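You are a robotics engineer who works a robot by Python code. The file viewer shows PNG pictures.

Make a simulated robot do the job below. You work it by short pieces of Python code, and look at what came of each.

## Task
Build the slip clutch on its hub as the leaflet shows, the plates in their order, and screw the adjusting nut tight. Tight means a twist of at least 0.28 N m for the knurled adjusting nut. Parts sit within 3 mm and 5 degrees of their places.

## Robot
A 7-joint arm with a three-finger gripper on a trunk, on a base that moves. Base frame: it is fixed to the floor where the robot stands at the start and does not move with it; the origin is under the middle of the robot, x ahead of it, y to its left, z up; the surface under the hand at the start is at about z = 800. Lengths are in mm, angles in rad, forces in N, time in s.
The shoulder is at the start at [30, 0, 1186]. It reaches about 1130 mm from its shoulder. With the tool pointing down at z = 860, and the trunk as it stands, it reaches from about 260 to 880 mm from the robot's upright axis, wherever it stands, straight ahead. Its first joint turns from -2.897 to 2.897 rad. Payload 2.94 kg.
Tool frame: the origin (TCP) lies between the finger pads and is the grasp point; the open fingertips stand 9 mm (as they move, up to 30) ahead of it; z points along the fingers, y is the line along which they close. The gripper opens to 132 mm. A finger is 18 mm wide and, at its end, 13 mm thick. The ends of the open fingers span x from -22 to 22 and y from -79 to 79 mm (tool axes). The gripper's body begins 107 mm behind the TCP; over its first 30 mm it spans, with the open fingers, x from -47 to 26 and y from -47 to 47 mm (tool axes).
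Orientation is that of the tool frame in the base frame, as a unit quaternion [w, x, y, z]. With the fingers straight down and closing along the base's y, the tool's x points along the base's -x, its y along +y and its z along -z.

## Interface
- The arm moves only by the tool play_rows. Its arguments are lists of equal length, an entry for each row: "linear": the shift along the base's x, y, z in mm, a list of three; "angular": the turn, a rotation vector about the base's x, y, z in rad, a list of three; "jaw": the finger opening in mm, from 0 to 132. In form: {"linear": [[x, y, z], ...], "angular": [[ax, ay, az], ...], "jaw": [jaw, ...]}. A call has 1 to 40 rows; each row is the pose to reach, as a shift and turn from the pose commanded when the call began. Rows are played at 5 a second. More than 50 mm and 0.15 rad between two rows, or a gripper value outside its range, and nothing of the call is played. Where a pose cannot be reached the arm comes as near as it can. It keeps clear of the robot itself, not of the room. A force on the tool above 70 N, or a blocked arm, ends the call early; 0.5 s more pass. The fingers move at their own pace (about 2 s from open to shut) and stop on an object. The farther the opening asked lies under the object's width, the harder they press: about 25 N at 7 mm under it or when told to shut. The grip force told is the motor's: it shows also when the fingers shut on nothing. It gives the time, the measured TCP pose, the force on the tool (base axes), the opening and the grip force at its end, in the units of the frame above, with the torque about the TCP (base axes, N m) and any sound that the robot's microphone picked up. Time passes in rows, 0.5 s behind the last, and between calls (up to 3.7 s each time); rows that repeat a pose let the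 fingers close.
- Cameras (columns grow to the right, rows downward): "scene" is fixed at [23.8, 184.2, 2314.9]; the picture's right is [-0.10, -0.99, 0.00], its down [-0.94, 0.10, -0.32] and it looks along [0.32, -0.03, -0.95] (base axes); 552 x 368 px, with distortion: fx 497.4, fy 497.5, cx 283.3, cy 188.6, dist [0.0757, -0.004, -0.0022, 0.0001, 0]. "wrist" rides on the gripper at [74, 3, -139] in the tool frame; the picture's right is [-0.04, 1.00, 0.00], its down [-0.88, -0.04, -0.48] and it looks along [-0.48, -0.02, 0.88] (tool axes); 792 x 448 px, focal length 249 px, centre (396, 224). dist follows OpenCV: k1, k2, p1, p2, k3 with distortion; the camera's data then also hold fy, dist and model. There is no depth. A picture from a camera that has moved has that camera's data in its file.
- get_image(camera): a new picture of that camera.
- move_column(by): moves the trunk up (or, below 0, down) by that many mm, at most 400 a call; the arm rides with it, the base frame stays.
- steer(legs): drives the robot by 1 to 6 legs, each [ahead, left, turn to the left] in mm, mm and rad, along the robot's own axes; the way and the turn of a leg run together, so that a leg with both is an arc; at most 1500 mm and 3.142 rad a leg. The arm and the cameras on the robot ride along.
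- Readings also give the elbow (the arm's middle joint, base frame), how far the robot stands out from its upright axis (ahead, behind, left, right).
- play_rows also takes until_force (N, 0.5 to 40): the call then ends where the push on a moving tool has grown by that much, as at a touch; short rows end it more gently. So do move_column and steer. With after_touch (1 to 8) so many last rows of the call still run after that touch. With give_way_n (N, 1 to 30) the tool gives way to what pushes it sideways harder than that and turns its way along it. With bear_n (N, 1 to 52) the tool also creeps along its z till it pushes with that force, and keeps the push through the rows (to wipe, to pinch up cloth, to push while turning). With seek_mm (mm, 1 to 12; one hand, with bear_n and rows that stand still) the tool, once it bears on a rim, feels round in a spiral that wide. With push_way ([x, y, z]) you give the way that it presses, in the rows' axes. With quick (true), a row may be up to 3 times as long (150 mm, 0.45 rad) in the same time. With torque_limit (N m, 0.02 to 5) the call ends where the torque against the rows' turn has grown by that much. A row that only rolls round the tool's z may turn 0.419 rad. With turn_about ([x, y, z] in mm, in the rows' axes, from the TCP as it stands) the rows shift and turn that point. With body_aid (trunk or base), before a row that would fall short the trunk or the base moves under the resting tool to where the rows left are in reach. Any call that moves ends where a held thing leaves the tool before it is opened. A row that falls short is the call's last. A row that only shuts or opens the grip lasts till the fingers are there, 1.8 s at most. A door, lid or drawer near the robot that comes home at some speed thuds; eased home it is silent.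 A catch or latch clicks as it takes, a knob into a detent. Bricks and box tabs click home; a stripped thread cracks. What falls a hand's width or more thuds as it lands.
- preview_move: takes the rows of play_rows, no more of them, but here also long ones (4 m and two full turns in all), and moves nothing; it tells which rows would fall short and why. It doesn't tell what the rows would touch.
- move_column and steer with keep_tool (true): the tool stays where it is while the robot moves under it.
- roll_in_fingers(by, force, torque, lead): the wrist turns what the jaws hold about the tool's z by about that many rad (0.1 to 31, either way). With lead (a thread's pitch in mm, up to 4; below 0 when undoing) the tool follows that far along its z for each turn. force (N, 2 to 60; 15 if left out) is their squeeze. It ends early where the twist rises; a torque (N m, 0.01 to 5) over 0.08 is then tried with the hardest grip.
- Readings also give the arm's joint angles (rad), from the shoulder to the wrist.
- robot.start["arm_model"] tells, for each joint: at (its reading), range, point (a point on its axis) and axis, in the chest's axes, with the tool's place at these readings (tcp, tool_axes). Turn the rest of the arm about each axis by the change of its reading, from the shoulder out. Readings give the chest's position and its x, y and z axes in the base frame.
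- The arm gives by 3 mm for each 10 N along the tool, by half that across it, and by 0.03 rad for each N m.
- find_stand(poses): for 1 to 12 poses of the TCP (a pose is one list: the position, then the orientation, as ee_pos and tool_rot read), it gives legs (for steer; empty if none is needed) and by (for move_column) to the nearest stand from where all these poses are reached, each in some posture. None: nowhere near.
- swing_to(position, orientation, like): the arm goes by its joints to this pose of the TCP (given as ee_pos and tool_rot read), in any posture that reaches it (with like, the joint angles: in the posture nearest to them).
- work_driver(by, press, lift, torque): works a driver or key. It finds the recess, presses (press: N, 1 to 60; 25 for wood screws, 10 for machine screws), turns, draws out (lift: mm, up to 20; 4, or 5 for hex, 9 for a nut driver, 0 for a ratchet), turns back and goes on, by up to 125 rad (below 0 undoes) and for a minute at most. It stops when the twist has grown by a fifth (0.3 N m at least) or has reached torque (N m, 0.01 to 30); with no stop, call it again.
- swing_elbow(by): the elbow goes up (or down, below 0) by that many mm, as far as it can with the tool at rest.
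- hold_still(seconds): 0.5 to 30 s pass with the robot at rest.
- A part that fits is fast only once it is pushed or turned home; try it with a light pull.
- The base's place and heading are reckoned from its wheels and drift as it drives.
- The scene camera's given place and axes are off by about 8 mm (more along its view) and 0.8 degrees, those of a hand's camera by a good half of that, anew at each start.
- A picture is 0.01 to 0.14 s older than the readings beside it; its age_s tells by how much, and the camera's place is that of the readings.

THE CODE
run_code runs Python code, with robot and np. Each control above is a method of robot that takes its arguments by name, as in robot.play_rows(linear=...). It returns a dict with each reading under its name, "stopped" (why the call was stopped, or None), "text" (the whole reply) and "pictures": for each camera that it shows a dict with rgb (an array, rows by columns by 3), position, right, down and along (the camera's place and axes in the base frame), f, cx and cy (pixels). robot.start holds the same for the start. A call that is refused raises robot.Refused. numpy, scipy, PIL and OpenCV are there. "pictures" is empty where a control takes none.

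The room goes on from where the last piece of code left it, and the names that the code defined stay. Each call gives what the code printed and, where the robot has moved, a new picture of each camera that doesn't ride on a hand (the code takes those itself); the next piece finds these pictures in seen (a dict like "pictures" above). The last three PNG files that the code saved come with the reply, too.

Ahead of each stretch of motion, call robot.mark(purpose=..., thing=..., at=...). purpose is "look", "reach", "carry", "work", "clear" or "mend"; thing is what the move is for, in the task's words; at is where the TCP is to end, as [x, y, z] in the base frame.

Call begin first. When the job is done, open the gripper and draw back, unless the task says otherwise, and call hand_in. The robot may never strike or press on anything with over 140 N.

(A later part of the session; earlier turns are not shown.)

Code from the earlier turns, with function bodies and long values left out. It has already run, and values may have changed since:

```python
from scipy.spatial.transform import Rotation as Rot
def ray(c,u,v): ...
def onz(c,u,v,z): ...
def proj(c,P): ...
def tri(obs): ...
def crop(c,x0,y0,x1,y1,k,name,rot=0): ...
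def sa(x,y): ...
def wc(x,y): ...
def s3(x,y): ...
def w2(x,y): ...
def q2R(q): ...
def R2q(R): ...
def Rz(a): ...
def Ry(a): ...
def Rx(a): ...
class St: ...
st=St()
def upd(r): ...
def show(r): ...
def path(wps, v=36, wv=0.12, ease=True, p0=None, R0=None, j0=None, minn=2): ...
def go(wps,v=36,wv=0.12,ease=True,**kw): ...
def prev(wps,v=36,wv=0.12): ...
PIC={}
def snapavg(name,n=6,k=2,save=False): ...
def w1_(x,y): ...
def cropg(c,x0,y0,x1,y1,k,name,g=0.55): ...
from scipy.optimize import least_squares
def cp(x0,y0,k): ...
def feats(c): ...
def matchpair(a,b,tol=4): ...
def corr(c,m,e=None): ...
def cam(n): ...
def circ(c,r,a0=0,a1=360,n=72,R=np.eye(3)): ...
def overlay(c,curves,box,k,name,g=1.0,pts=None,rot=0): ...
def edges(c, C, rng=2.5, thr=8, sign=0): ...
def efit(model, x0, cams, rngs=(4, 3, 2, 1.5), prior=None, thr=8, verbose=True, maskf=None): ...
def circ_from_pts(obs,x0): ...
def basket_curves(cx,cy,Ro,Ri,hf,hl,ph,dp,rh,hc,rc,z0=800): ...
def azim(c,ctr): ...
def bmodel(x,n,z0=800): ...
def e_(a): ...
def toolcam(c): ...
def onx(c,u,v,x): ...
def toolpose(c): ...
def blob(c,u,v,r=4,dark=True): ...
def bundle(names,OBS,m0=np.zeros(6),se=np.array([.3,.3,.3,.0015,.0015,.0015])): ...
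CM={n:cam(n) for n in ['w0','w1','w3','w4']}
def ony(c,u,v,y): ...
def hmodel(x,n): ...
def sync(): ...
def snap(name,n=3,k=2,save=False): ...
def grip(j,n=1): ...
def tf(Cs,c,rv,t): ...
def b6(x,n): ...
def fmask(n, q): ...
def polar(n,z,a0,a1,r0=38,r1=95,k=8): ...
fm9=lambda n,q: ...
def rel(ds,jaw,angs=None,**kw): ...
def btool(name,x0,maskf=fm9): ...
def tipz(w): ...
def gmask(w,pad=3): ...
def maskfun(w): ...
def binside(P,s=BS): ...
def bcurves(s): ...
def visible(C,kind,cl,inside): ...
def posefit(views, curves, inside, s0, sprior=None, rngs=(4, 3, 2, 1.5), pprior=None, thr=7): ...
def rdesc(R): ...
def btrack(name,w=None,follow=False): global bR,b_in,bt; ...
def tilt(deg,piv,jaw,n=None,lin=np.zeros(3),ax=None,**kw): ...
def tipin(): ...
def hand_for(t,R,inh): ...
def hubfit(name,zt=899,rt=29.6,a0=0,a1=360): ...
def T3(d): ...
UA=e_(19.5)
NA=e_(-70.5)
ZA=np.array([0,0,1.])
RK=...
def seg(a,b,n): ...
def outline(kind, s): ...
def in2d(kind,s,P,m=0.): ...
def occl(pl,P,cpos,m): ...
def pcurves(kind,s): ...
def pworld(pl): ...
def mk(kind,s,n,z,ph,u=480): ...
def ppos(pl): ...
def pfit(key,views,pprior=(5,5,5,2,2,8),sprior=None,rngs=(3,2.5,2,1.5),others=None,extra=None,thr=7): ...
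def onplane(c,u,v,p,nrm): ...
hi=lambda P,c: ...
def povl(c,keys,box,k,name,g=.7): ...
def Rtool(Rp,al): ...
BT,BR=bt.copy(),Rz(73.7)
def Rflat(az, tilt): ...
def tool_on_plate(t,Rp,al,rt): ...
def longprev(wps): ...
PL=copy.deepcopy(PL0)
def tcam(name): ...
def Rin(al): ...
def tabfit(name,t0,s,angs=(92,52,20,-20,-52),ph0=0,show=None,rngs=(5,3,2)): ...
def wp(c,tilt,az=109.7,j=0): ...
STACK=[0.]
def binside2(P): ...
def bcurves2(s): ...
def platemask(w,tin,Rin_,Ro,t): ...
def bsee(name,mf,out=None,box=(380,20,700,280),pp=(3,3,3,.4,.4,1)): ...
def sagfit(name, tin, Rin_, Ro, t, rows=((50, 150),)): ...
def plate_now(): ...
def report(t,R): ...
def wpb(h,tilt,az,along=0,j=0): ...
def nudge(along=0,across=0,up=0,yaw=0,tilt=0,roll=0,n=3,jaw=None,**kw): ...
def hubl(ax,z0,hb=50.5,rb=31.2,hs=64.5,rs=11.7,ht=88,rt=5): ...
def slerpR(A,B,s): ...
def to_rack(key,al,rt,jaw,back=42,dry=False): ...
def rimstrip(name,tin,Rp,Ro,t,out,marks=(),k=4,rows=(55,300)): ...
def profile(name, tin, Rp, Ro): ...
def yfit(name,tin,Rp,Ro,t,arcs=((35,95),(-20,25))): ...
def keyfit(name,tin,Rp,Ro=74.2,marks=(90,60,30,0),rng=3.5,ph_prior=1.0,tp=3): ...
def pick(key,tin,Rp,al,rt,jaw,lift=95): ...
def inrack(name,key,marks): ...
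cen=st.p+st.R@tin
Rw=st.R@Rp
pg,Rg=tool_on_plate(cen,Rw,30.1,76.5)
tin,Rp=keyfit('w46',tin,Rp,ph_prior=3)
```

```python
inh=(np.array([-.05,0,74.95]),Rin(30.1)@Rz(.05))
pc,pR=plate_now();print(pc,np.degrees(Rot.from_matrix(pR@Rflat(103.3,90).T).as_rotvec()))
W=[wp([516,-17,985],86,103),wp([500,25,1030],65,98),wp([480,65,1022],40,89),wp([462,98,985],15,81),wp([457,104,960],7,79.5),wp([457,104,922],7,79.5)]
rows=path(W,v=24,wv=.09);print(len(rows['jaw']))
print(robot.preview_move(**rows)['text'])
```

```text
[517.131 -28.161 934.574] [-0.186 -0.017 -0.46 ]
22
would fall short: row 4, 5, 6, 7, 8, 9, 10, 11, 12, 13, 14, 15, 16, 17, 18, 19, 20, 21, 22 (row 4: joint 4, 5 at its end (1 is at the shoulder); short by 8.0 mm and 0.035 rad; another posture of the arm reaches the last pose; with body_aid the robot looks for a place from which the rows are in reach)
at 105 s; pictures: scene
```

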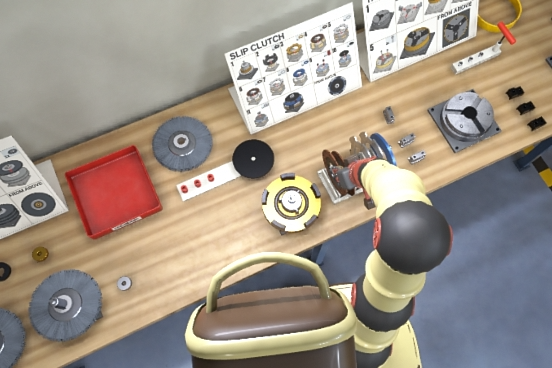

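```python
def tryp(W,v=24,wv=.09):
    rows=path(W,v=v,wv=wv);tx=robot.preview_move(**rows)['text'];return len(rows['jaw']),tx[:150]
for a1,a2,a3,z1 in [(103,103,95,965),(106,108,98,965),(110,112,100,965),(108,112,100,985),(112,116,102,985),(103,106,96,950)]:
    W=[wp([512,-8,z1],76,a1),wp([498,28,1012],58,a2),wp([478,66,1012],36,a3),wp([462,98,982],15,84),wp([457,104,960],7,79.5),wp([457,104,922],7,79.5)]
    print(a1,a2,a3,z1,tryp(W))
```

```text
103 103 95 965 (21, 'would fall short: row 3, 4, 5, 6, 7, 8, 9, 10, 11, 12, 13, 14, 15, 16, 17, 18, 19, 20, 21 (row 3: joint 4, 5 at its end (1 is at the shoulder); short ')
106 108 98 965 (21, 'every row is in reach')
110 112 100 965 (22, 'every row is in reach')
108 112 100 985 (22, 'every row is in reach')
112 116 102 985 (23, 'every row is in reach')
103 106 96 950 (21, 'would fall short: row 3, 4, 5, 6, 7, 8, 9, 10, 11, 12, 13, 14, 15, 16, 17, 18, 19, 20, 21 (row 3: joint 4, 5 at its end (1 is at the shoulder); short ')
at 105 s; pictures: scene
```

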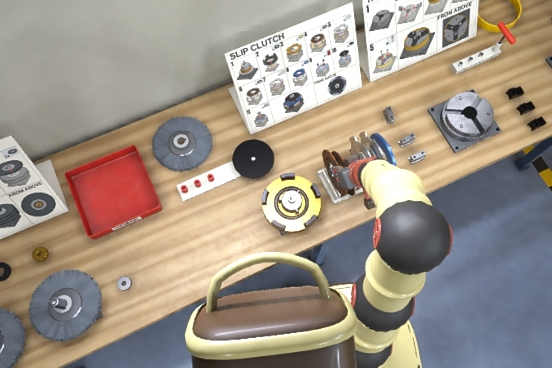

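```python
W=[wp([512,-8,965],76,110),wp([498,28,1012],58,112),wp([478,66,1012],36,100),wp([462,98,982],15,84),wp([457,104,960],7,79.5),wp([457,104,919],7,79.5)]
go(W,v=22,wv=.085)
c=snap('w47')
tin,Rp=yfit('w47',*inh,74.2,4.2,arcs=((50,110),(10,40)))
tin,Rp=keyfit('w47',tin,Rp,ph_prior=1,tp=1)
print(tin,np.degrees(Rot.from_matrix(Rp@Rin(30.1).T).as_rotvec()))
mf=platemask(4,*inh,74.2,4.2)
t,R=bsee('w47',mf,'b.png',box=(340,40,620,300));report(t,R);report(BT,BR)
```

```text
t 110.5 stop None p [431.9, 173.5, 929.0] q [0.112, -0.128, 0.74, -0.65] F [0.2, 0.9, -1.3] T [0.22, 0.08, 0.04] w 4.2 23.4 J [-0.937, 0.531, 0.986, 1.271, -0.969, 1.639, 1.283]
    {"joints allow a turn about the tool's z of": [1.745, -4.363]}
w47 tcp [431.73  172.19  928.783] x [-0.942 -0.336  0.001] y [-0.045  0.122 -0.992] z [ 0.333 -0.934 -0.13 ]
fit [ 1.301 -1.299 -0.703  4.248] n 70 med 0.21 sd [0.33  0.274 0.15  0.089]
keyfit [ 0.589  0.681 -0.449] res [-0.25 -0.03  0.69 -0.67  0.17  0.13] sd [0.196 0.443 0.184]
[ 0.539  1.301 75.631] [-1.297  0.391 -0.707]
  n 99 med px 0.22
basket seen at [457.835  99.483 848.961] [ 1.21   1.209 73.412]
plate vs basket: along 2.9 across 0.2 up 70.1  tilt 7.4 roll -0.1 yaw 79.3
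plate vs basket: along -2.0 across 1.0 up 69.0  tilt 7.4 roll -0.0 yaw 79.3
at 111 s; pictures: scene, b.png
```

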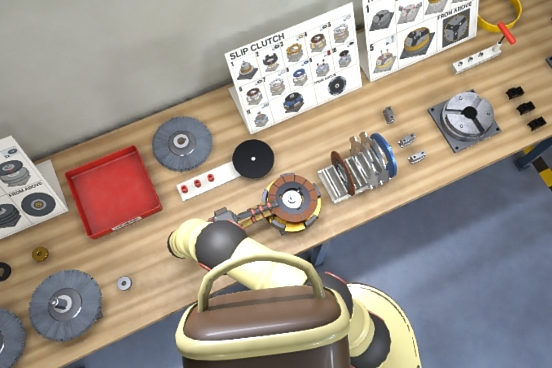

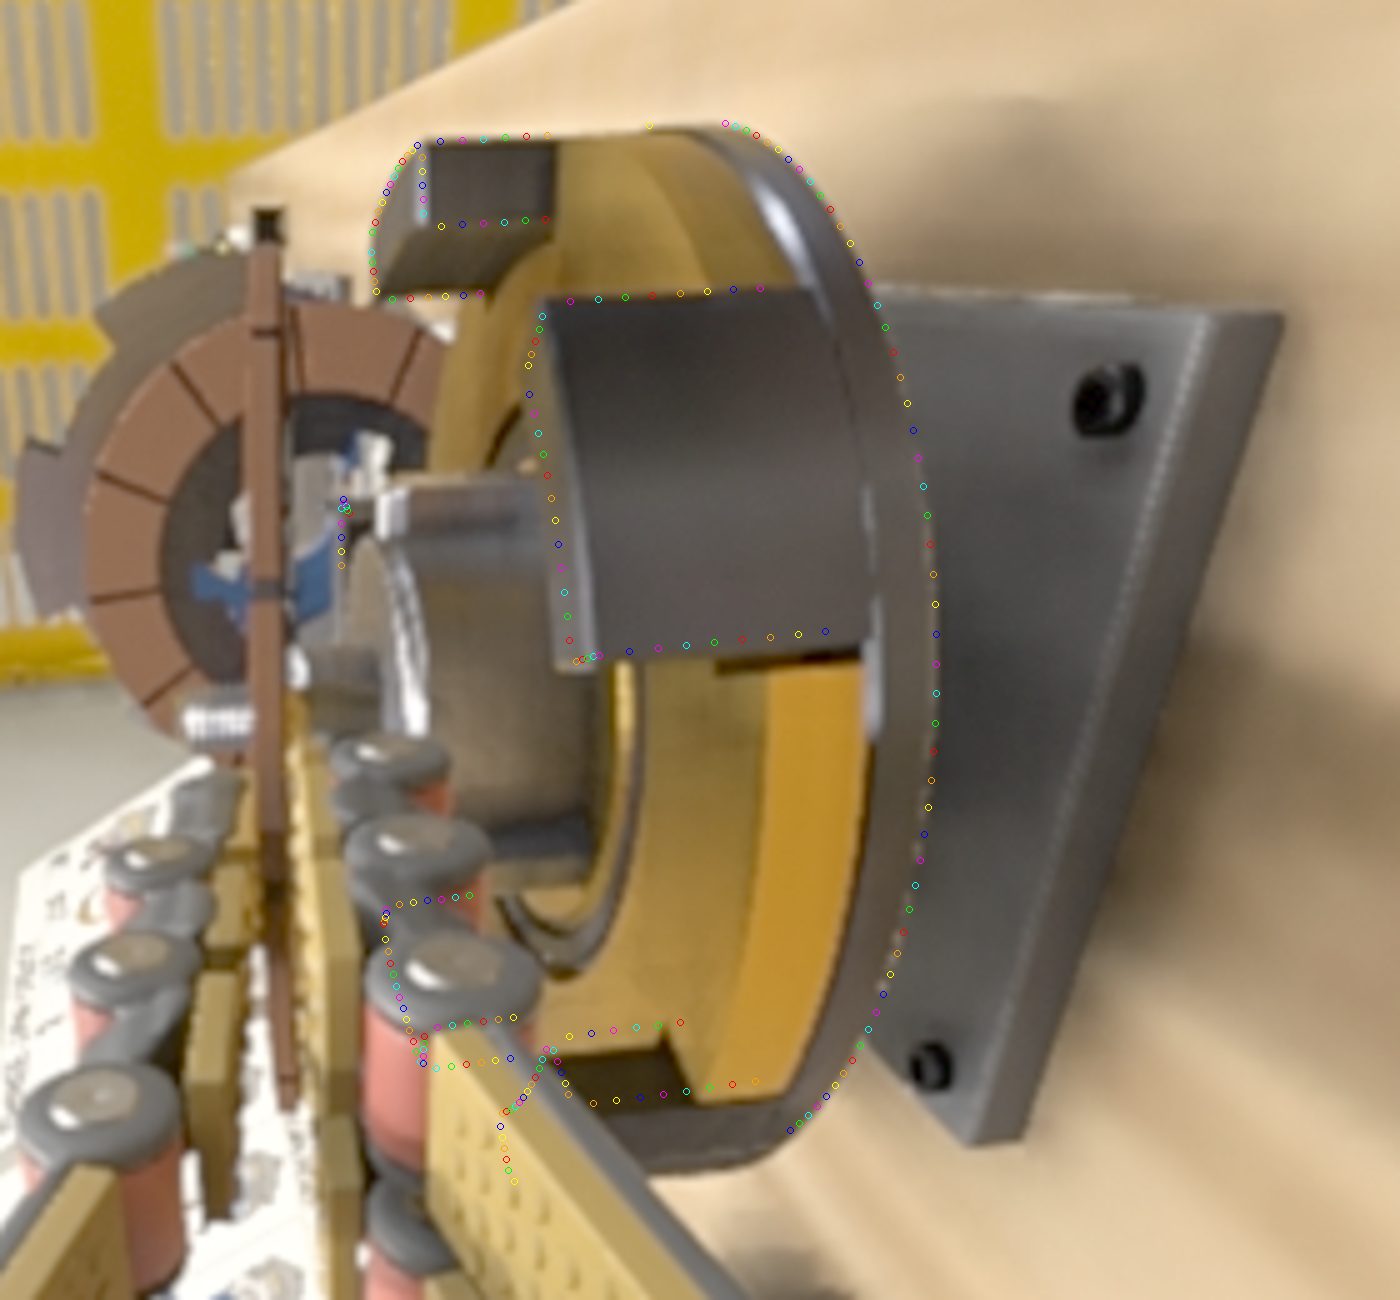

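```python
RB=Rz(19.5)
def rig(s,yaw):
    # frame: hub axis, z=0 at the flange top, x along the bench's depth
    a,zb,zt,Ro,Ri,hl,dp=s;L=[]
    for k in range(4):
        n=e_(90*k);tn=e_(90*k+90);ln=np.linspace(-a+4,a-4,40)[:,None]*tn
        L.append((n*a+ln+ZA*zb,np.tile(n,(40,1)),'face'))
        L.append((n*(a-.3)+ln+ZA*(zt-.3),np.tile(n,(40,1)),'back'))
        L.append(((n+tn)*(a-.3)+np.linspace(zb+1.5,zt-2,6)[:,None]*ZA,np.tile(n,(6,1)),'sil'))
    y=yaw-19.5
    C=circ([0,0,0],Ro,n=200);L.append((C,C/Ro,'face'))
    for i in range(5):
        an=y+72*i
        C=circ([0,0,0],1,an-dp+2,an+dp-2,12);L.append((C*(Ro-.4)+ZA*hl,C,'back'));L.append((C*(Ri+.4)+ZA*hl,-C,'back'))
        for sg in(-1,1):
            zz=np.linspace(max(12,STACK[0]+2),hl-3,8)[:,None]*ZA
            L.append((Ro*e_(an+sg*dp)+zz,np.tile(e_(an+sg*dp),(8,1)),'face'))
            L.append((Ri*e_(an+sg*dp)+zz,np.tile(e_(an+sg*(dp+90)),(8,1)),'any'))
    return L
RS=np.array([63,-50,-40,89.4,77.7,41.2,14.35])
def rigvis(C,N,kind,cl,yaw):
    d=cl-C;dn=d/np.linalg.norm(d,axis=1)[:,None];f=(N*dn).sum(1)
    if kind=='sil': f2=((N@Rz(90).T)*dn).sum(1);ok=f*f2<-.003
    else: ok={'face':f>.08,'back':f<0,'any':f<2}[kind]
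    Q=C[:,None]+dn[:,None]*np.arange(2.5,260,2)[None,:,None]
    r=np.hypot(Q[...,0],Q[...,1]);z=Q[...,2]
    occ=binside2(Q@Rz(yaw-19.5))|((r<60.5)&(z>-11)&(z<0)&(C[:,2:3]<-1))|((r<36)&(z<0)&(z>-40))|((abs(Q[...,0])<RS[0]-1)&(abs(Q[...,1])<RS[0]-1)&(z<RS[2]-1.5))
    if C[0,2]<-1: occ|=(r<91.5)&(z>-2)&(z<10)
    return ok&~occ.any(1)
H0=np.array([457.0,104.0,850.5])
def rigfit(views,sprior=None,rngs=(5,4,3,2,1.5),pp=(1.5,1.5,1.5,.22,.22,.22),yp=1.5,out=None,box=(340,40,620,300)):
    # views: (name,mask,stack,yaw0); returns for each the seen hub origin, axes and basket yaw
    global RS
    N=len(views);x=np.zeros(7*N+7);pp=np.r_[pp,yp];sp=np.full(7,1e-4) if sprior is None else np.array(sprior)
    def pose(x,j): return H0+x[7*j:7*j+3],Rot.from_rotvec(np.radians(x[7*j+3:7*j+6])).as_matrix()@RB,views[j][3]+x[7*j+6]
    for rng in rngs:
        E=[]
        for j,(n,mf,stk,_) in enumerate(views):
            STACK[0]=stk;t,R,yw=pose(x,j);c=CM[n];cl=R.T@(c['position']-t);e=[]
            for C,Nn,kind in rig(RS+x[7*N:],yw):
                q,nn,ok=edges(c,C@R.T+t,rng,7);ok&=rigvis(C,Nn,kind,cl,yw)&mf(0,q);e.append((q,nn,ok))
            ok=np.concatenate([a[2] for a in e]);E.append((np.vstack([a[0] for a in e])[ok],np.vstack([a[1] for a in e])[ok],ok))
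        def dres(x):
            o=[]
            for j,(n,mf,stk,_) in enumerate(views):
                STACK[0]=stk;t,R,yw=pose(x,j);C=np.vstack([a for a,_,_ in rig(RS+x[7*N:],yw)]);q,nn,ok=E[j]
                o.append(((proj(CM[n],C[ok]@R.T+t)-q)*nn).sum(1))
            return np.concatenate(o)
        for it in range(2):
            w=1/np.sqrt(1+(dres(x)/(.35*rng))**2)/.8
            so=least_squares(lambda x:np.r_[dres(x)*w,x[:7*N]/np.tile(pp,N),x[7*N:]/sp],x,max_nfev=4);x=so.x
    sd=np.sqrt(np.diag(np.linalg.pinv(so.jac.T@so.jac)));res=[]
    for j,v in enumerate(views):
        t,R,yw=pose(x,j);res.append((t,R,yw));print(v[0],'hub seen',t,'rot',x[7*j+3:7*j+6],'basket yaw %.1f'%yw,'n',len(E[j][0]),'sd',np.round(sd[7*j:7*j+3],2))
    print('med px',np.median(abs(dres(x))).round(2))
    if sprior is not None: RS=RS+x[7*N:];print(RS)
    if out:
        n,mf,stk,_=views[-1];STACK[0]=stk;t,R,yw=res[-1];cl=R.T@(CM[n]['position']-t);L=[]
        for C,Nn,kind in rig(RS,yw): L+=[p[None]@R.T+t for p in C[rigvis(C,Nn,kind,cl,yw)]]
        overlay(CM[n],L,box,5,out,.6)
    return res
mfb=platemask(12,np.array([.3,1.4,75.4]),Rin(0),89,12)
vs=[('w28',maskfun(80),0,73.7),('w29',maskfun(22),0,73.7),('w33',mfb,0,73.7),('w34',mfb,0,73.7),('w35',mfb,0,73.7),('w36',mfb,0,73.7),('w39',maskfun(18),20,73.7),('w40',maskfun(14),20,73.7),('w47',mf,20,73.7)]
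res=rigfit(vs,sprior=[2,2,2,.01,.3,.5,.3],out='a.png')
```

```text
w28 hub seen [456.802 104.485 850.633] rot [-0.028  0.033 -0.01 ] basket yaw 73.2 n 60 sd [0.17 0.22 0.48]
w29 hub seen [456.905 103.32  849.821] rot [-0.284 -0.038 -0.046] basket yaw 73.8 n 171 sd [0.11 0.26 0.4 ]
w33 hub seen [456.31  103.61  851.986] rot [-0.307  0.277  0.143] basket yaw 73.7 n 160 sd [0.13 0.15 0.32]
w34 hub seen [457.171 104.71  852.569] rot [-0.019  0.092 -0.046] basket yaw 73.5 n 132 sd [0.18 0.29 0.25]
w35 hub seen [456.966 103.944 851.312] rot [-0.005  0.184 -0.08 ] basket yaw 73.3 n 123 sd [0.18 0.3  0.25]
w36 hub seen [456.841 104.352 851.04 ] rot [-0.061  0.161 -0.07 ] basket yaw 73.3 n 123 sd [0.19 0.3  0.26]
w39 hub seen [458.652 103.445 851.924] rot [-0.391 -0.018 -0.083] basket yaw 73.4 n 136 sd [0.29 0.5  0.27]
w40 hub seen [457.704 104.907 851.376] rot [-0.261 -0.048  0.009] basket yaw 73.6 n 179 sd [0.11 0.23 0.33]
w47 hub seen [457.239 103.55  851.675] rot [-0.075  0.089 -0.041] basket yaw 73.4 n 137 sd [0.17 0.28 0.25]
med px 0.19
[ 64.388 -51.055 -40.653  89.4    78.094  41.81   14.491]
at 111 s; pictures: a.png
```

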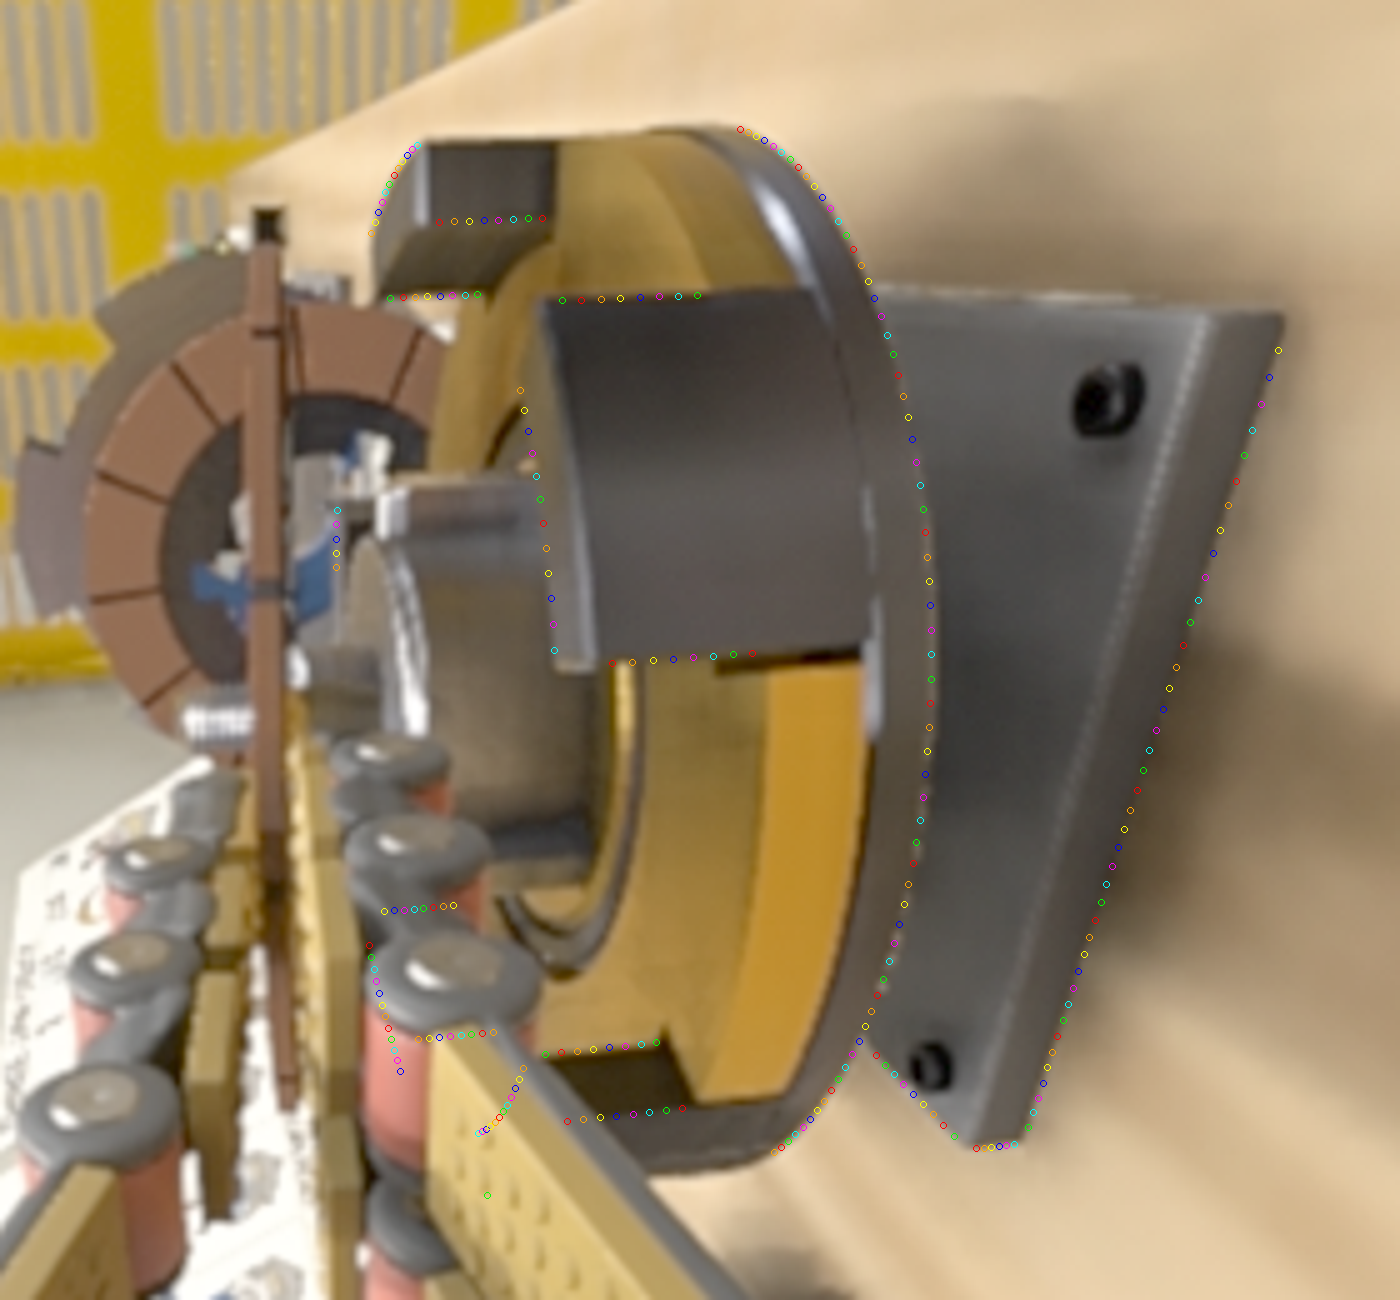

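```python
inh=(np.array([.2,1.2,75.2]),Rx(-1.2)@Rin(30.1)@Rz(-.1))
def offs(res):
    t,R,yw=res;pc,pR=plate_now();d=R.T@(pc-t);Rr=RB@R.T@pR
    o=dict(along=d[1],across=-d[0],up=d[2],tilt=-np.degrees(Rr[:,2]@e_(109.5)),roll=np.degrees(Rr[:,2]@e_(199.5)),yaw=np.degrees(np.arctan2(Rr[1,0],Rr[0,0])))
    print('plate on hub:',{k:round(float(v),1) for k,v in o.items()},'basket yaw %.1f'%yw);return o
o=offs(res[-1])
def align(o,yaw,tilt,up,along=0,n=3):
    return nudge(along=along-o['along'],across=-o['across'],up=up-o['up'],yaw=yaw-o['yaw'],tilt=tilt-o['tilt'],roll=0,n=n)
align(o,79.5,7.3,61,n=4)
c=snap('w48')
res=rigfit([('w48',mf,20,73.4)],out='a.png');o=offs(res[-1])
```

```text
plate on hub: {'along': -1.2, 'across': 1.3, 'up': 66.1, 'tilt': 8.7, 'roll': 0.0, 'yaw': 79.2} basket yaw 73.4
t 111.8 stop None p [431.9, 174.5, 922.0] q [0.114, -0.132, 0.73, -0.661] F [-0.2, -0.2, -2.5] T [0.2, 0.06, 0.0] w 4.2 23.5 J [-0.941, 0.569, 0.984, 1.25, -0.979, 1.658, 1.286]
    {"joints allow a turn about the tool's z of": [1.745, -4.363]}
w48 tcp [431.958 175.424 922.8  ] x [-0.939 -0.343  0.007] y [-0.04   0.09  -0.995] z [ 0.341 -0.935 -0.098]
w48 hub seen [457.136 105.069 853.009] rot [-0.026  0.097 -0.074] basket yaw 73.4 n 138 sd [0.14 0.2  0.17]
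med px 0.14
plate on hub: {'along': 0.0, 'across': -0.1, 'up': 61.2, 'tilt': 6.8, 'roll': -0.4, 'yaw': 79.7} basket yaw 73.4
at 112 s; pictures: scene, a.png
```

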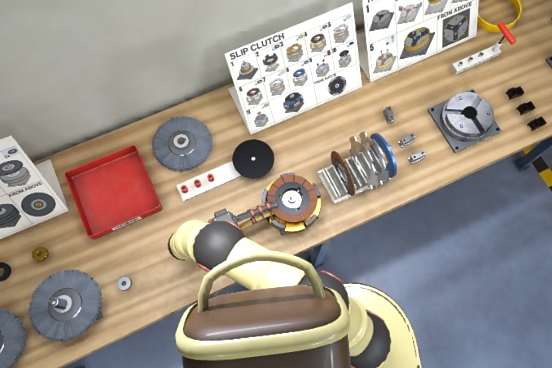

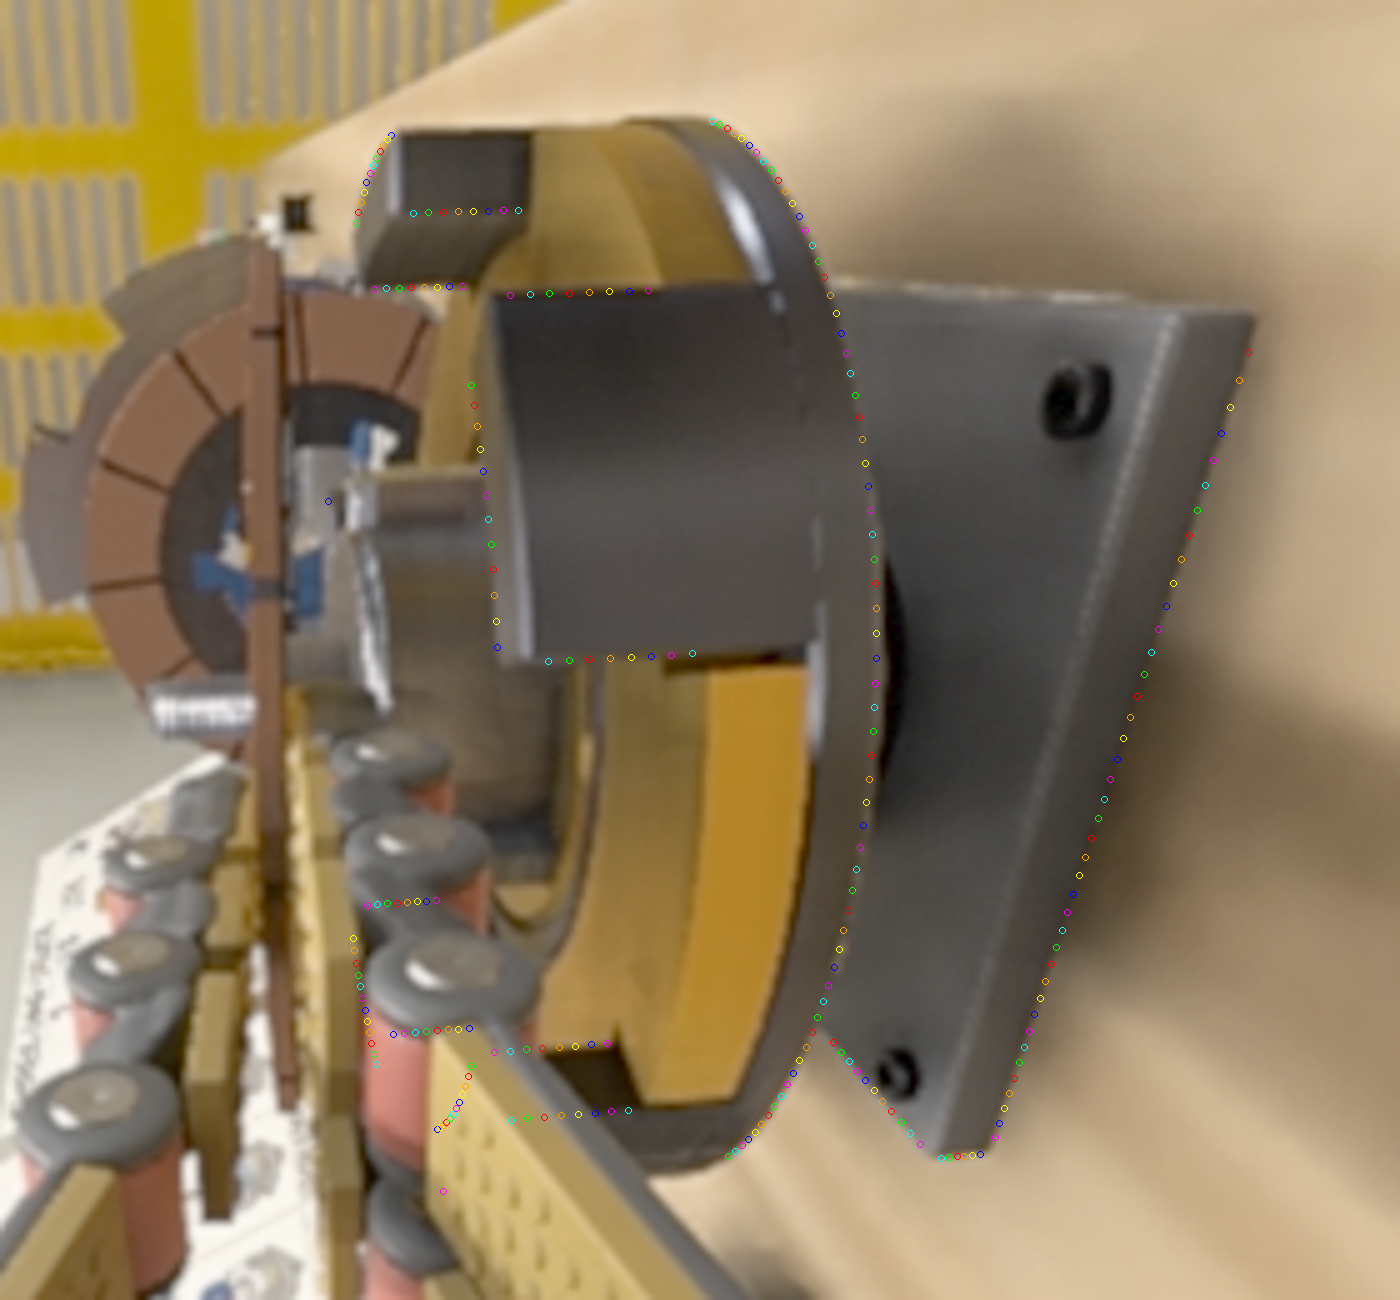

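```python
r=rel([[0,0,-z] for z in(2,4.5,7,9.5,12,15,18,21,24,26,27.5,29,30,31)],0,until_force=3)
c=snap('w49')
res=rigfit([('w49',mf,20,73.4)],out='a.png');o=offs(res[-1])
```

```text
t 114.0 stop stopped in row 8: the force on the tool changed by as much as was asked; the commanded pose now lies on the row's line, as far along as the tool got p [432.2, 175.7, 906.2] q [0.114, -0.131, 0.727, -0.664] F [0.3, -0.8, -0.5] T [-0.01, -0.01, -0.07] w 4.2 23.3 J [-0.939, 0.614, 0.983, 1.22, -0.979, 1.662, 1.295]
    {"joints allow a turn about the tool's z of": [1.745, -4.363], 'stopped in row 8': "the force on the tool changed by as much as was asked; the commanded pose now lies on the row's line, as far along as the tool got"}
w49 tcp [432.258 174.578 905.858] x [-0.94  -0.34   0.008] y [-0.038  0.081 -0.996] z [ 0.338 -0.937 -0.089]
w49 hub seen [456.773 104.398 851.205] rot [-0.055  0.077 -0.077] basket yaw 73.5 n 123 sd [0.16 0.22 0.18]
med px 0.18
plate on hub: {'along': -0.5, 'across': -0.5, 'up': 46.7, 'tilt': 6.3, 'roll': -0.4, 'yaw': 79.6} basket yaw 73.5
at 114 s; pictures: scene, a.png
```

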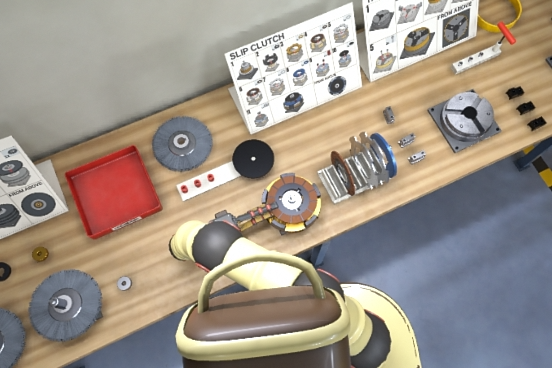

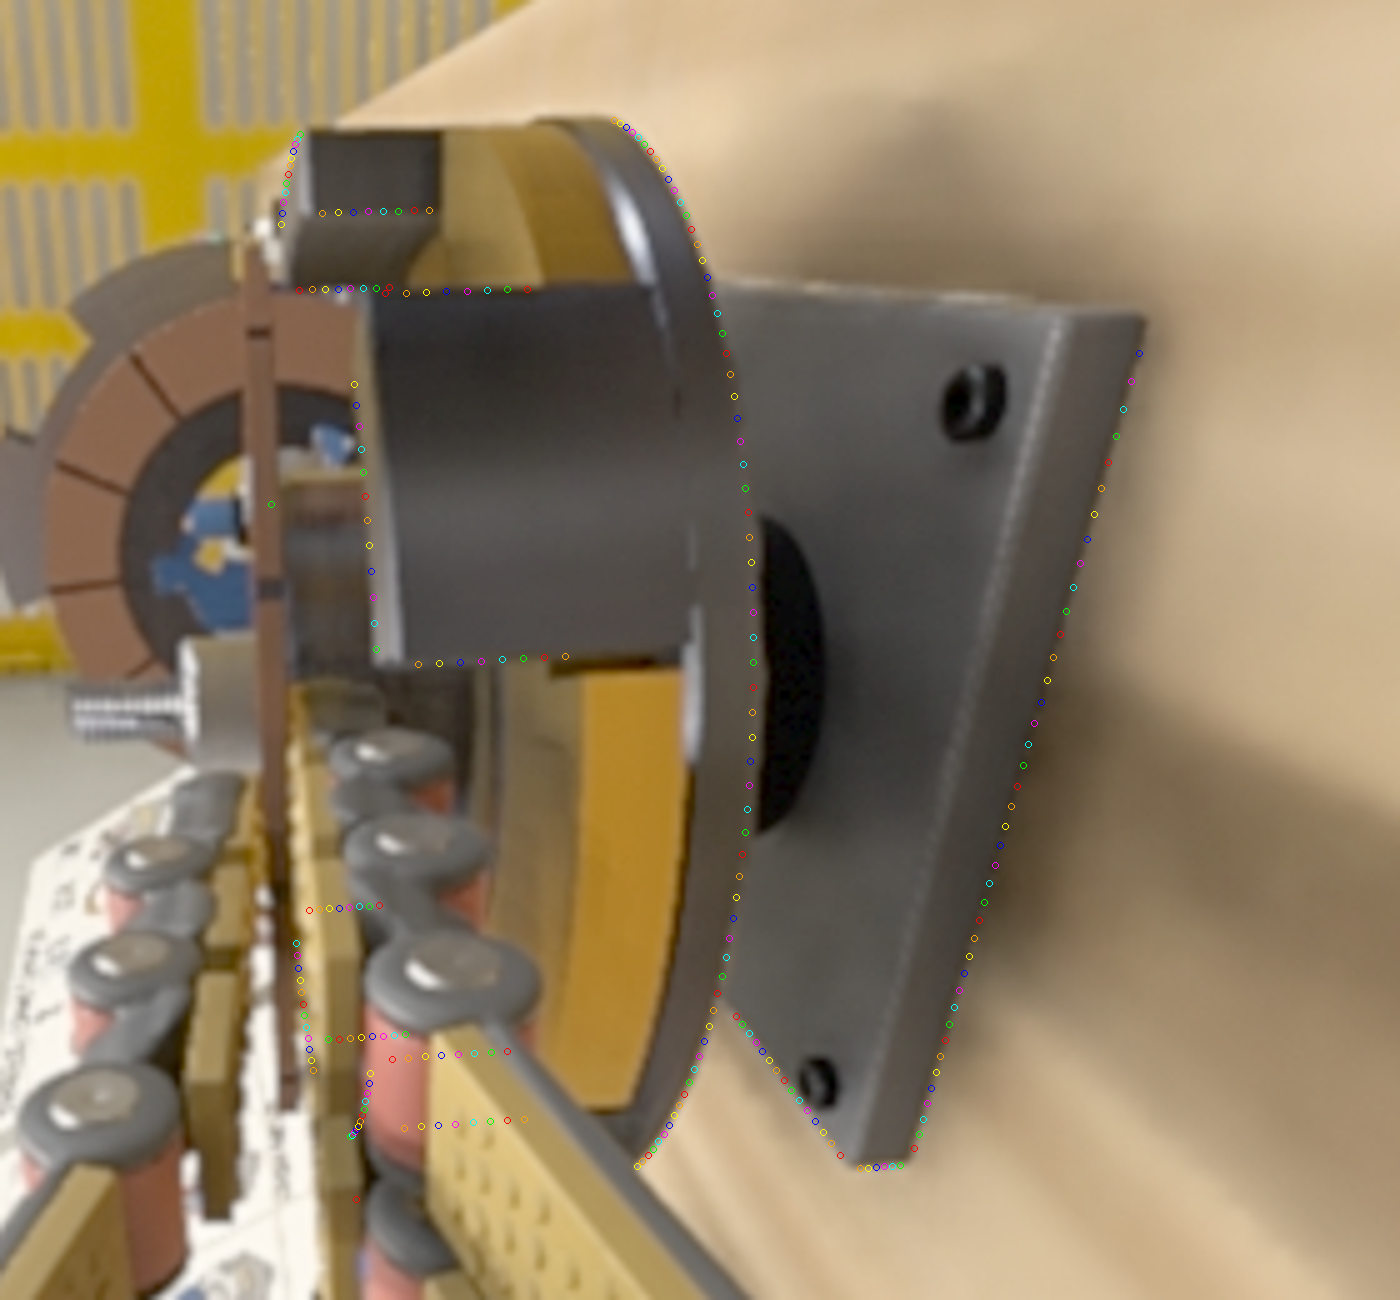

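```python
def wrench(r):
    F=np.array(r.get('mean force',r['contact_force']));T=np.array(r['wrist_torque'])
    print('   F along %.1f across %.1f up %.1f | T pitch %.2f roll %.2f yaw %.2f'%(F@e_(109.6),F@e_(199.6),F[2],T@e_(19.6),T@e_(109.6),T[2]))
S=robot.get_image(camera='scene')['pictures']['scene'];acc=S['rgb'].astype(float)
for i in range(7): acc+=robot.get_image(camera='scene')['pictures']['scene']['rgb']
S=dict(S);S['rgb']=(acc/8).astype(np.uint8);crop(S,272,178,312,218,25,'a.png')
d=e_(109.6)*-.8+e_(199.6)*.3
r=rel([d,d,d,d],0);wrench(r)
c=snap('w50')
res=rigfit([('w50',mf,20,73.4)]);o=offs(res[-1])
yfit('w50',*inh,74.2,4.2,arcs=((50,110),(10,40)));
```

```text
t 114.8 stop None p [432.1, 175.4, 906.5] q [0.117, -0.128, 0.728, -0.663] F [0.0, 1.4, -0.7] T [-0.04, 0.02, -0.01] w 4.2 23.3 J [-0.939, 0.609, 0.984, 1.222, -0.979, 1.658, 1.306]
    {'mean force': [-0.22, 1.38, 0.11], "joints allow a turn about the tool's z of": [1.745, -4.363]}
   F along 1.4 across -0.3 up 0.1 | T pitch -0.03 roll 0.03 yaw -0.01
w50 tcp [432.523 174.338 907.008] x [-0.94  -0.341  0.   ] y [-0.032  0.086 -0.996] z [ 0.34  -0.936 -0.091]
w50 hub seen [457.206 104.392 852.076] rot [-0.132  0.139 -0.047] basket yaw 73.5 n 126 sd [0.15 0.22 0.17]
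med px 0.19
plate on hub: {'along': -0.7, 'across': -0.3, 'up': 46.9, 'tilt': 6.5, 'roll': 0.1, 'yaw': 79.6} basket yaw 73.5
fit [-2.852  2.878  0.004  3.578] n 76 med 0.22 sd [0.274 0.218 0.126 0.08 ]
at 115 s; pictures: scene, a.png
```

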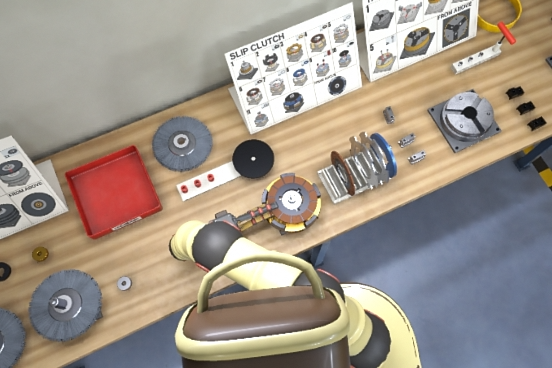

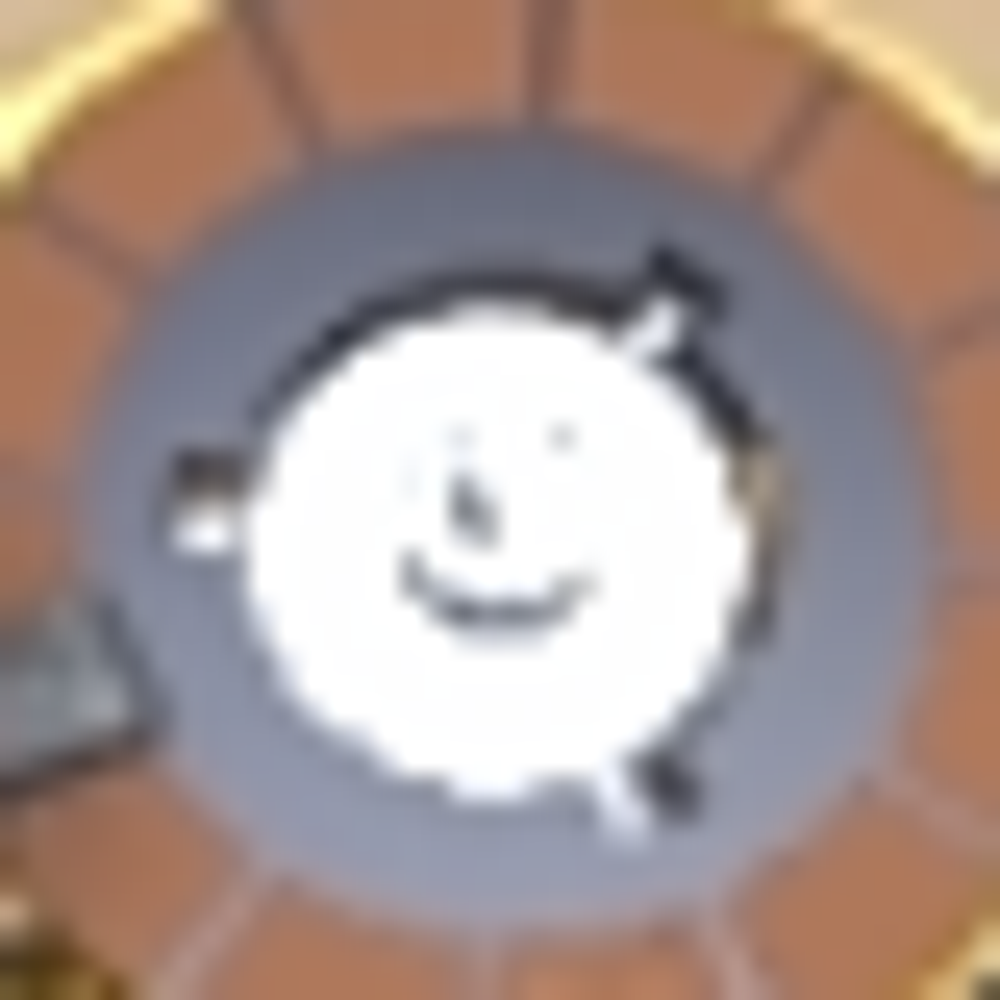

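```python
def sceneavg(n=8):
    S=dict(robot.get_image(camera='scene')['pictures']['scene']);acc=S['rgb'].astype(float)
    for i in range(n-1): acc+=robot.get_image(camera='scene')['pictures']['scene']['rgb']
    S['rgb']=(acc/n+.5).astype(np.uint8);return S
d=e_(109.6)*1.7+e_(199.6)*1.4
r=rel([d*.6,d,d,d],0);wrench(r)
c=snap('w51')
res=rigfit([('w51',mf,20,73.4)]);o=offs(res[-1])
S2=sceneavg();crop(S2,272,178,312,218,25,'a.png')
```

```text
t 115.7 stop None p [431.8, 175.4, 908.0] q [0.118, -0.129, 0.727, -0.664] F [0.9, -0.1, -0.2] T [-0.09, -0.07, 0.09] w 4.2 23.4 J [-0.942, 0.611, 0.986, 1.222, -0.979, 1.66, 1.309]
    {'mean force': [0.48, 0.25, -0.25], "joints allow a turn about the tool's z of": [1.745, -4.363]}
   F along 0.1 across -0.5 up -0.2 | T pitch -0.11 roll -0.04 yaw 0.09
w51 tcp [430.382 174.473 907.379] x [-0.94  -0.342 -0.003] y [-0.028  0.085 -0.996] z [ 0.341 -0.936 -0.09 ]
w51 hub seen [456.098 104.316 852.884] rot [-0.026  0.08  -0.089] basket yaw 73.7 n 124 sd [0.15 0.22 0.18]
med px 0.16
plate on hub: {'along': -0.1, 'across': 0.4, 'up': 46.6, 'tilt': 6.3, 'roll': 0.2, 'yaw': 79.8} basket yaw 73.7
at 116 s; pictures: scene, a.png
```

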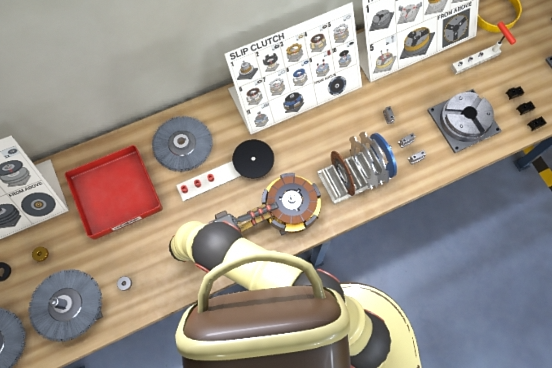

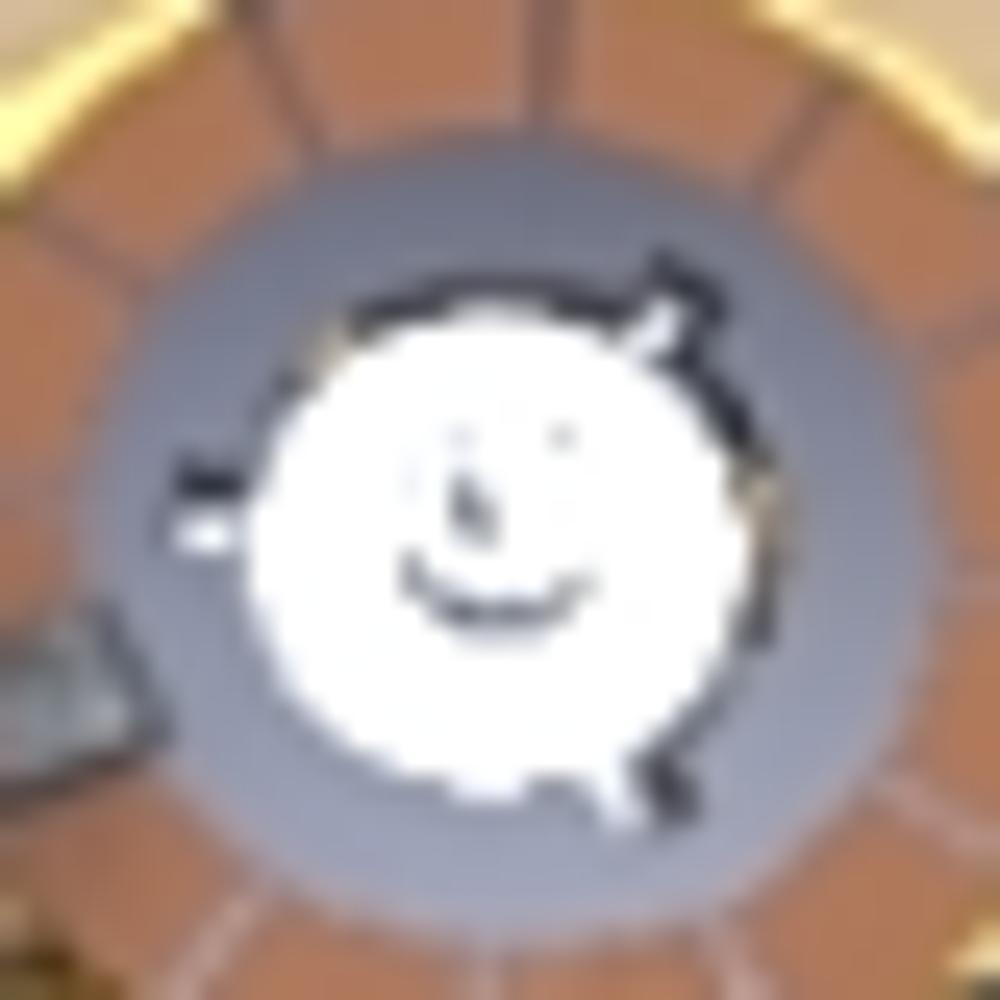

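```python
d=e_(109.6)*2.0+e_(199.6)*.6
r=rel([d*.3+[0,0,2],d+[0,0,3],d+[0,0,3],d+[0,0,3]],0);wrench(r)
c=snap('w52')
res=rigfit([('w52',mf,20,73.4)]);o=offs(res[-1])
yfit('w52',*inh,74.2,4.2,arcs=((50,110),(10,40)));
S3=sceneavg();crop(S3,262,168,322,228,18,'a.png')
```

```text
t 116.6 stop None p [430.5, 178.0, 908.4] q [0.115, -0.13, 0.729, -0.662] F [0.3, -0.4, -2.2] T [0.18, 0.05, 0.0] w 4.2 23.2 J [-0.946, 0.602, 0.983, 1.225, -0.972, 1.656, 1.299]
    {'mean force': [0.25, -0.36, -2.47], "joints allow a turn about the tool's z of": [1.745, -4.363]}
   F along -0.4 across -0.1 up -2.5 | T pitch 0.19 roll -0.01 yaw 0.00
w52 tcp [429.514 177.03  909.831] x [-0.94  -0.342  0.004] y [-0.037  0.09  -0.995] z [ 0.34  -0.936 -0.097]
w52 hub seen [456.203 104.537 852.797] rot [-0.072  0.144 -0.05 ] basket yaw 73.5 n 134 sd [0.14 0.22 0.17]
med px 0.14
plate on hub: {'along': 2.5, 'across': 0.7, 'up': 48.5, 'tilt': 6.8, 'roll': -0.1, 'yaw': 79.6} basket yaw 73.5
fit [ 0.372 -0.125 -0.134  4.365] n 72 med 0.21 sd [0.286 0.239 0.128 0.087]
at 117 s; pictures: scene, a.png
```

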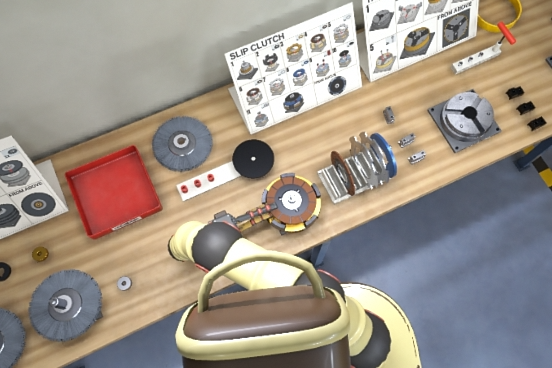

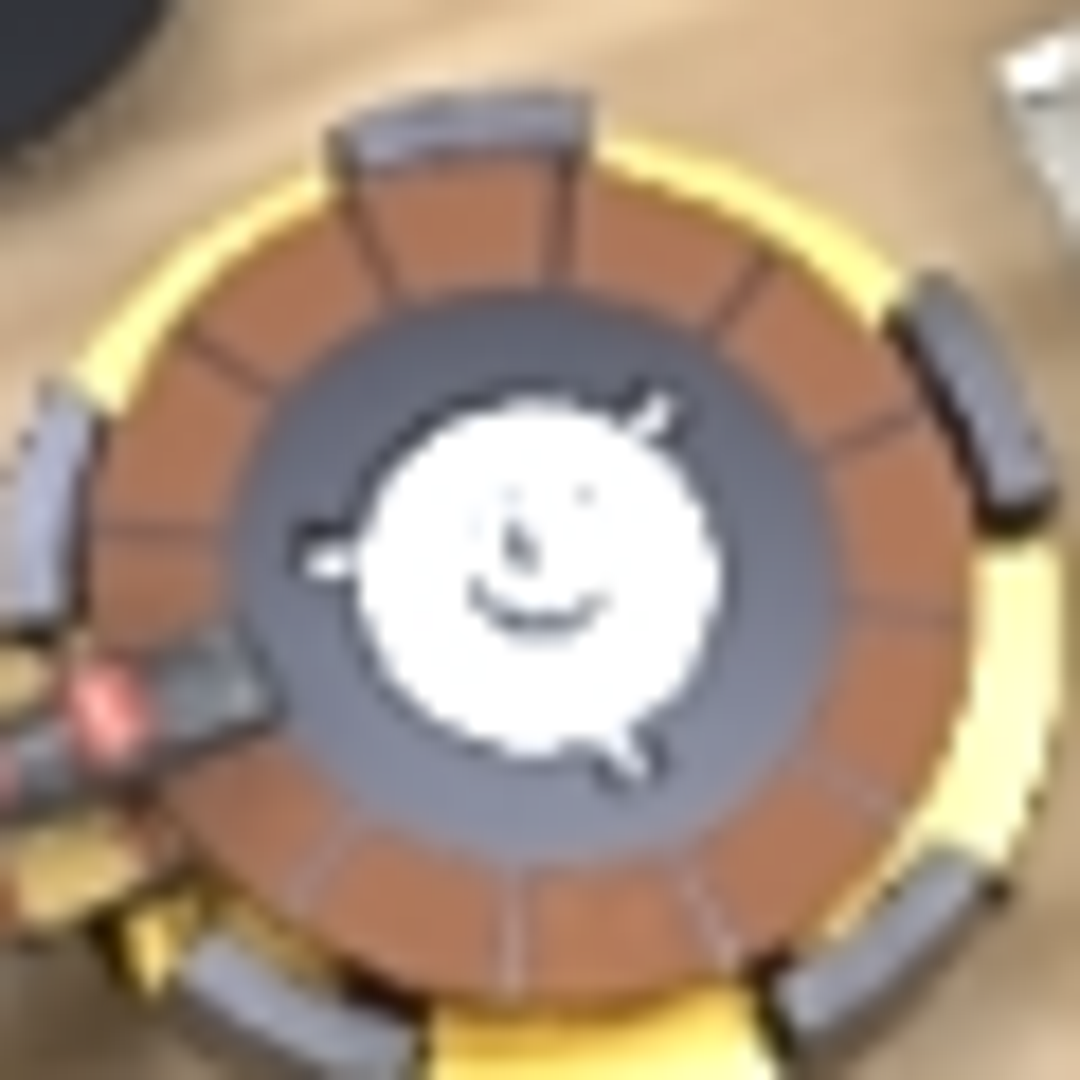

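```python
r=rel([[0,0,-z] for z in(2,4,6,8,10,12,13.5,15,16.5,18,19)],0,until_force=3);wrench(r)
c=snap('w53')
res=rigfit([('w53',mf,20,73.4)],out='a.png');o=offs(res[-1])
```

```text
t 119.5 stop stopped in row 11: the force on the tool changed by as much as was asked; the commanded pose now lies on the row's line, as far along as the tool got p [430.4, 177.1, 892.5] q [0.115, -0.13, 0.729, -0.662] F [1.0, -0.7, -1.0] T [0.21, 0.04, 0.0] w 4.2 23.6 J [-0.946, 0.644, 0.983, 1.199, -0.97, 1.649, 1.312]
    {"joints allow a turn about the tool's z of": [1.745, -4.363], 'stopped in row 11': "the force on the tool changed by as much as was asked; the commanded pose now lies on the row's line, as far along as the tool got"}
   F along -1.0 across -0.7 up -1.0 | T pitch 0.21 roll -0.03 yaw 0.00
w53 tcp [430.843 177.359 891.579] x [-0.939 -0.343  0.003] y [-0.036  0.09  -0.995] z [ 0.341 -0.935 -0.097]
w53 hub seen [459.568 102.497 849.55 ] rot [-0.228  0.078 -0.074] basket yaw 74.3 n 100 sd [0.25 0.42 0.27]
med px 0.34
plate on hub: {'along': 5.3, 'across': 1.7, 'up': 33.6, 'tilt': 6.9, 'roll': -0.1, 'yaw': 79.7} basket yaw 74.3
at 120 s; pictures: scene, a.png
```

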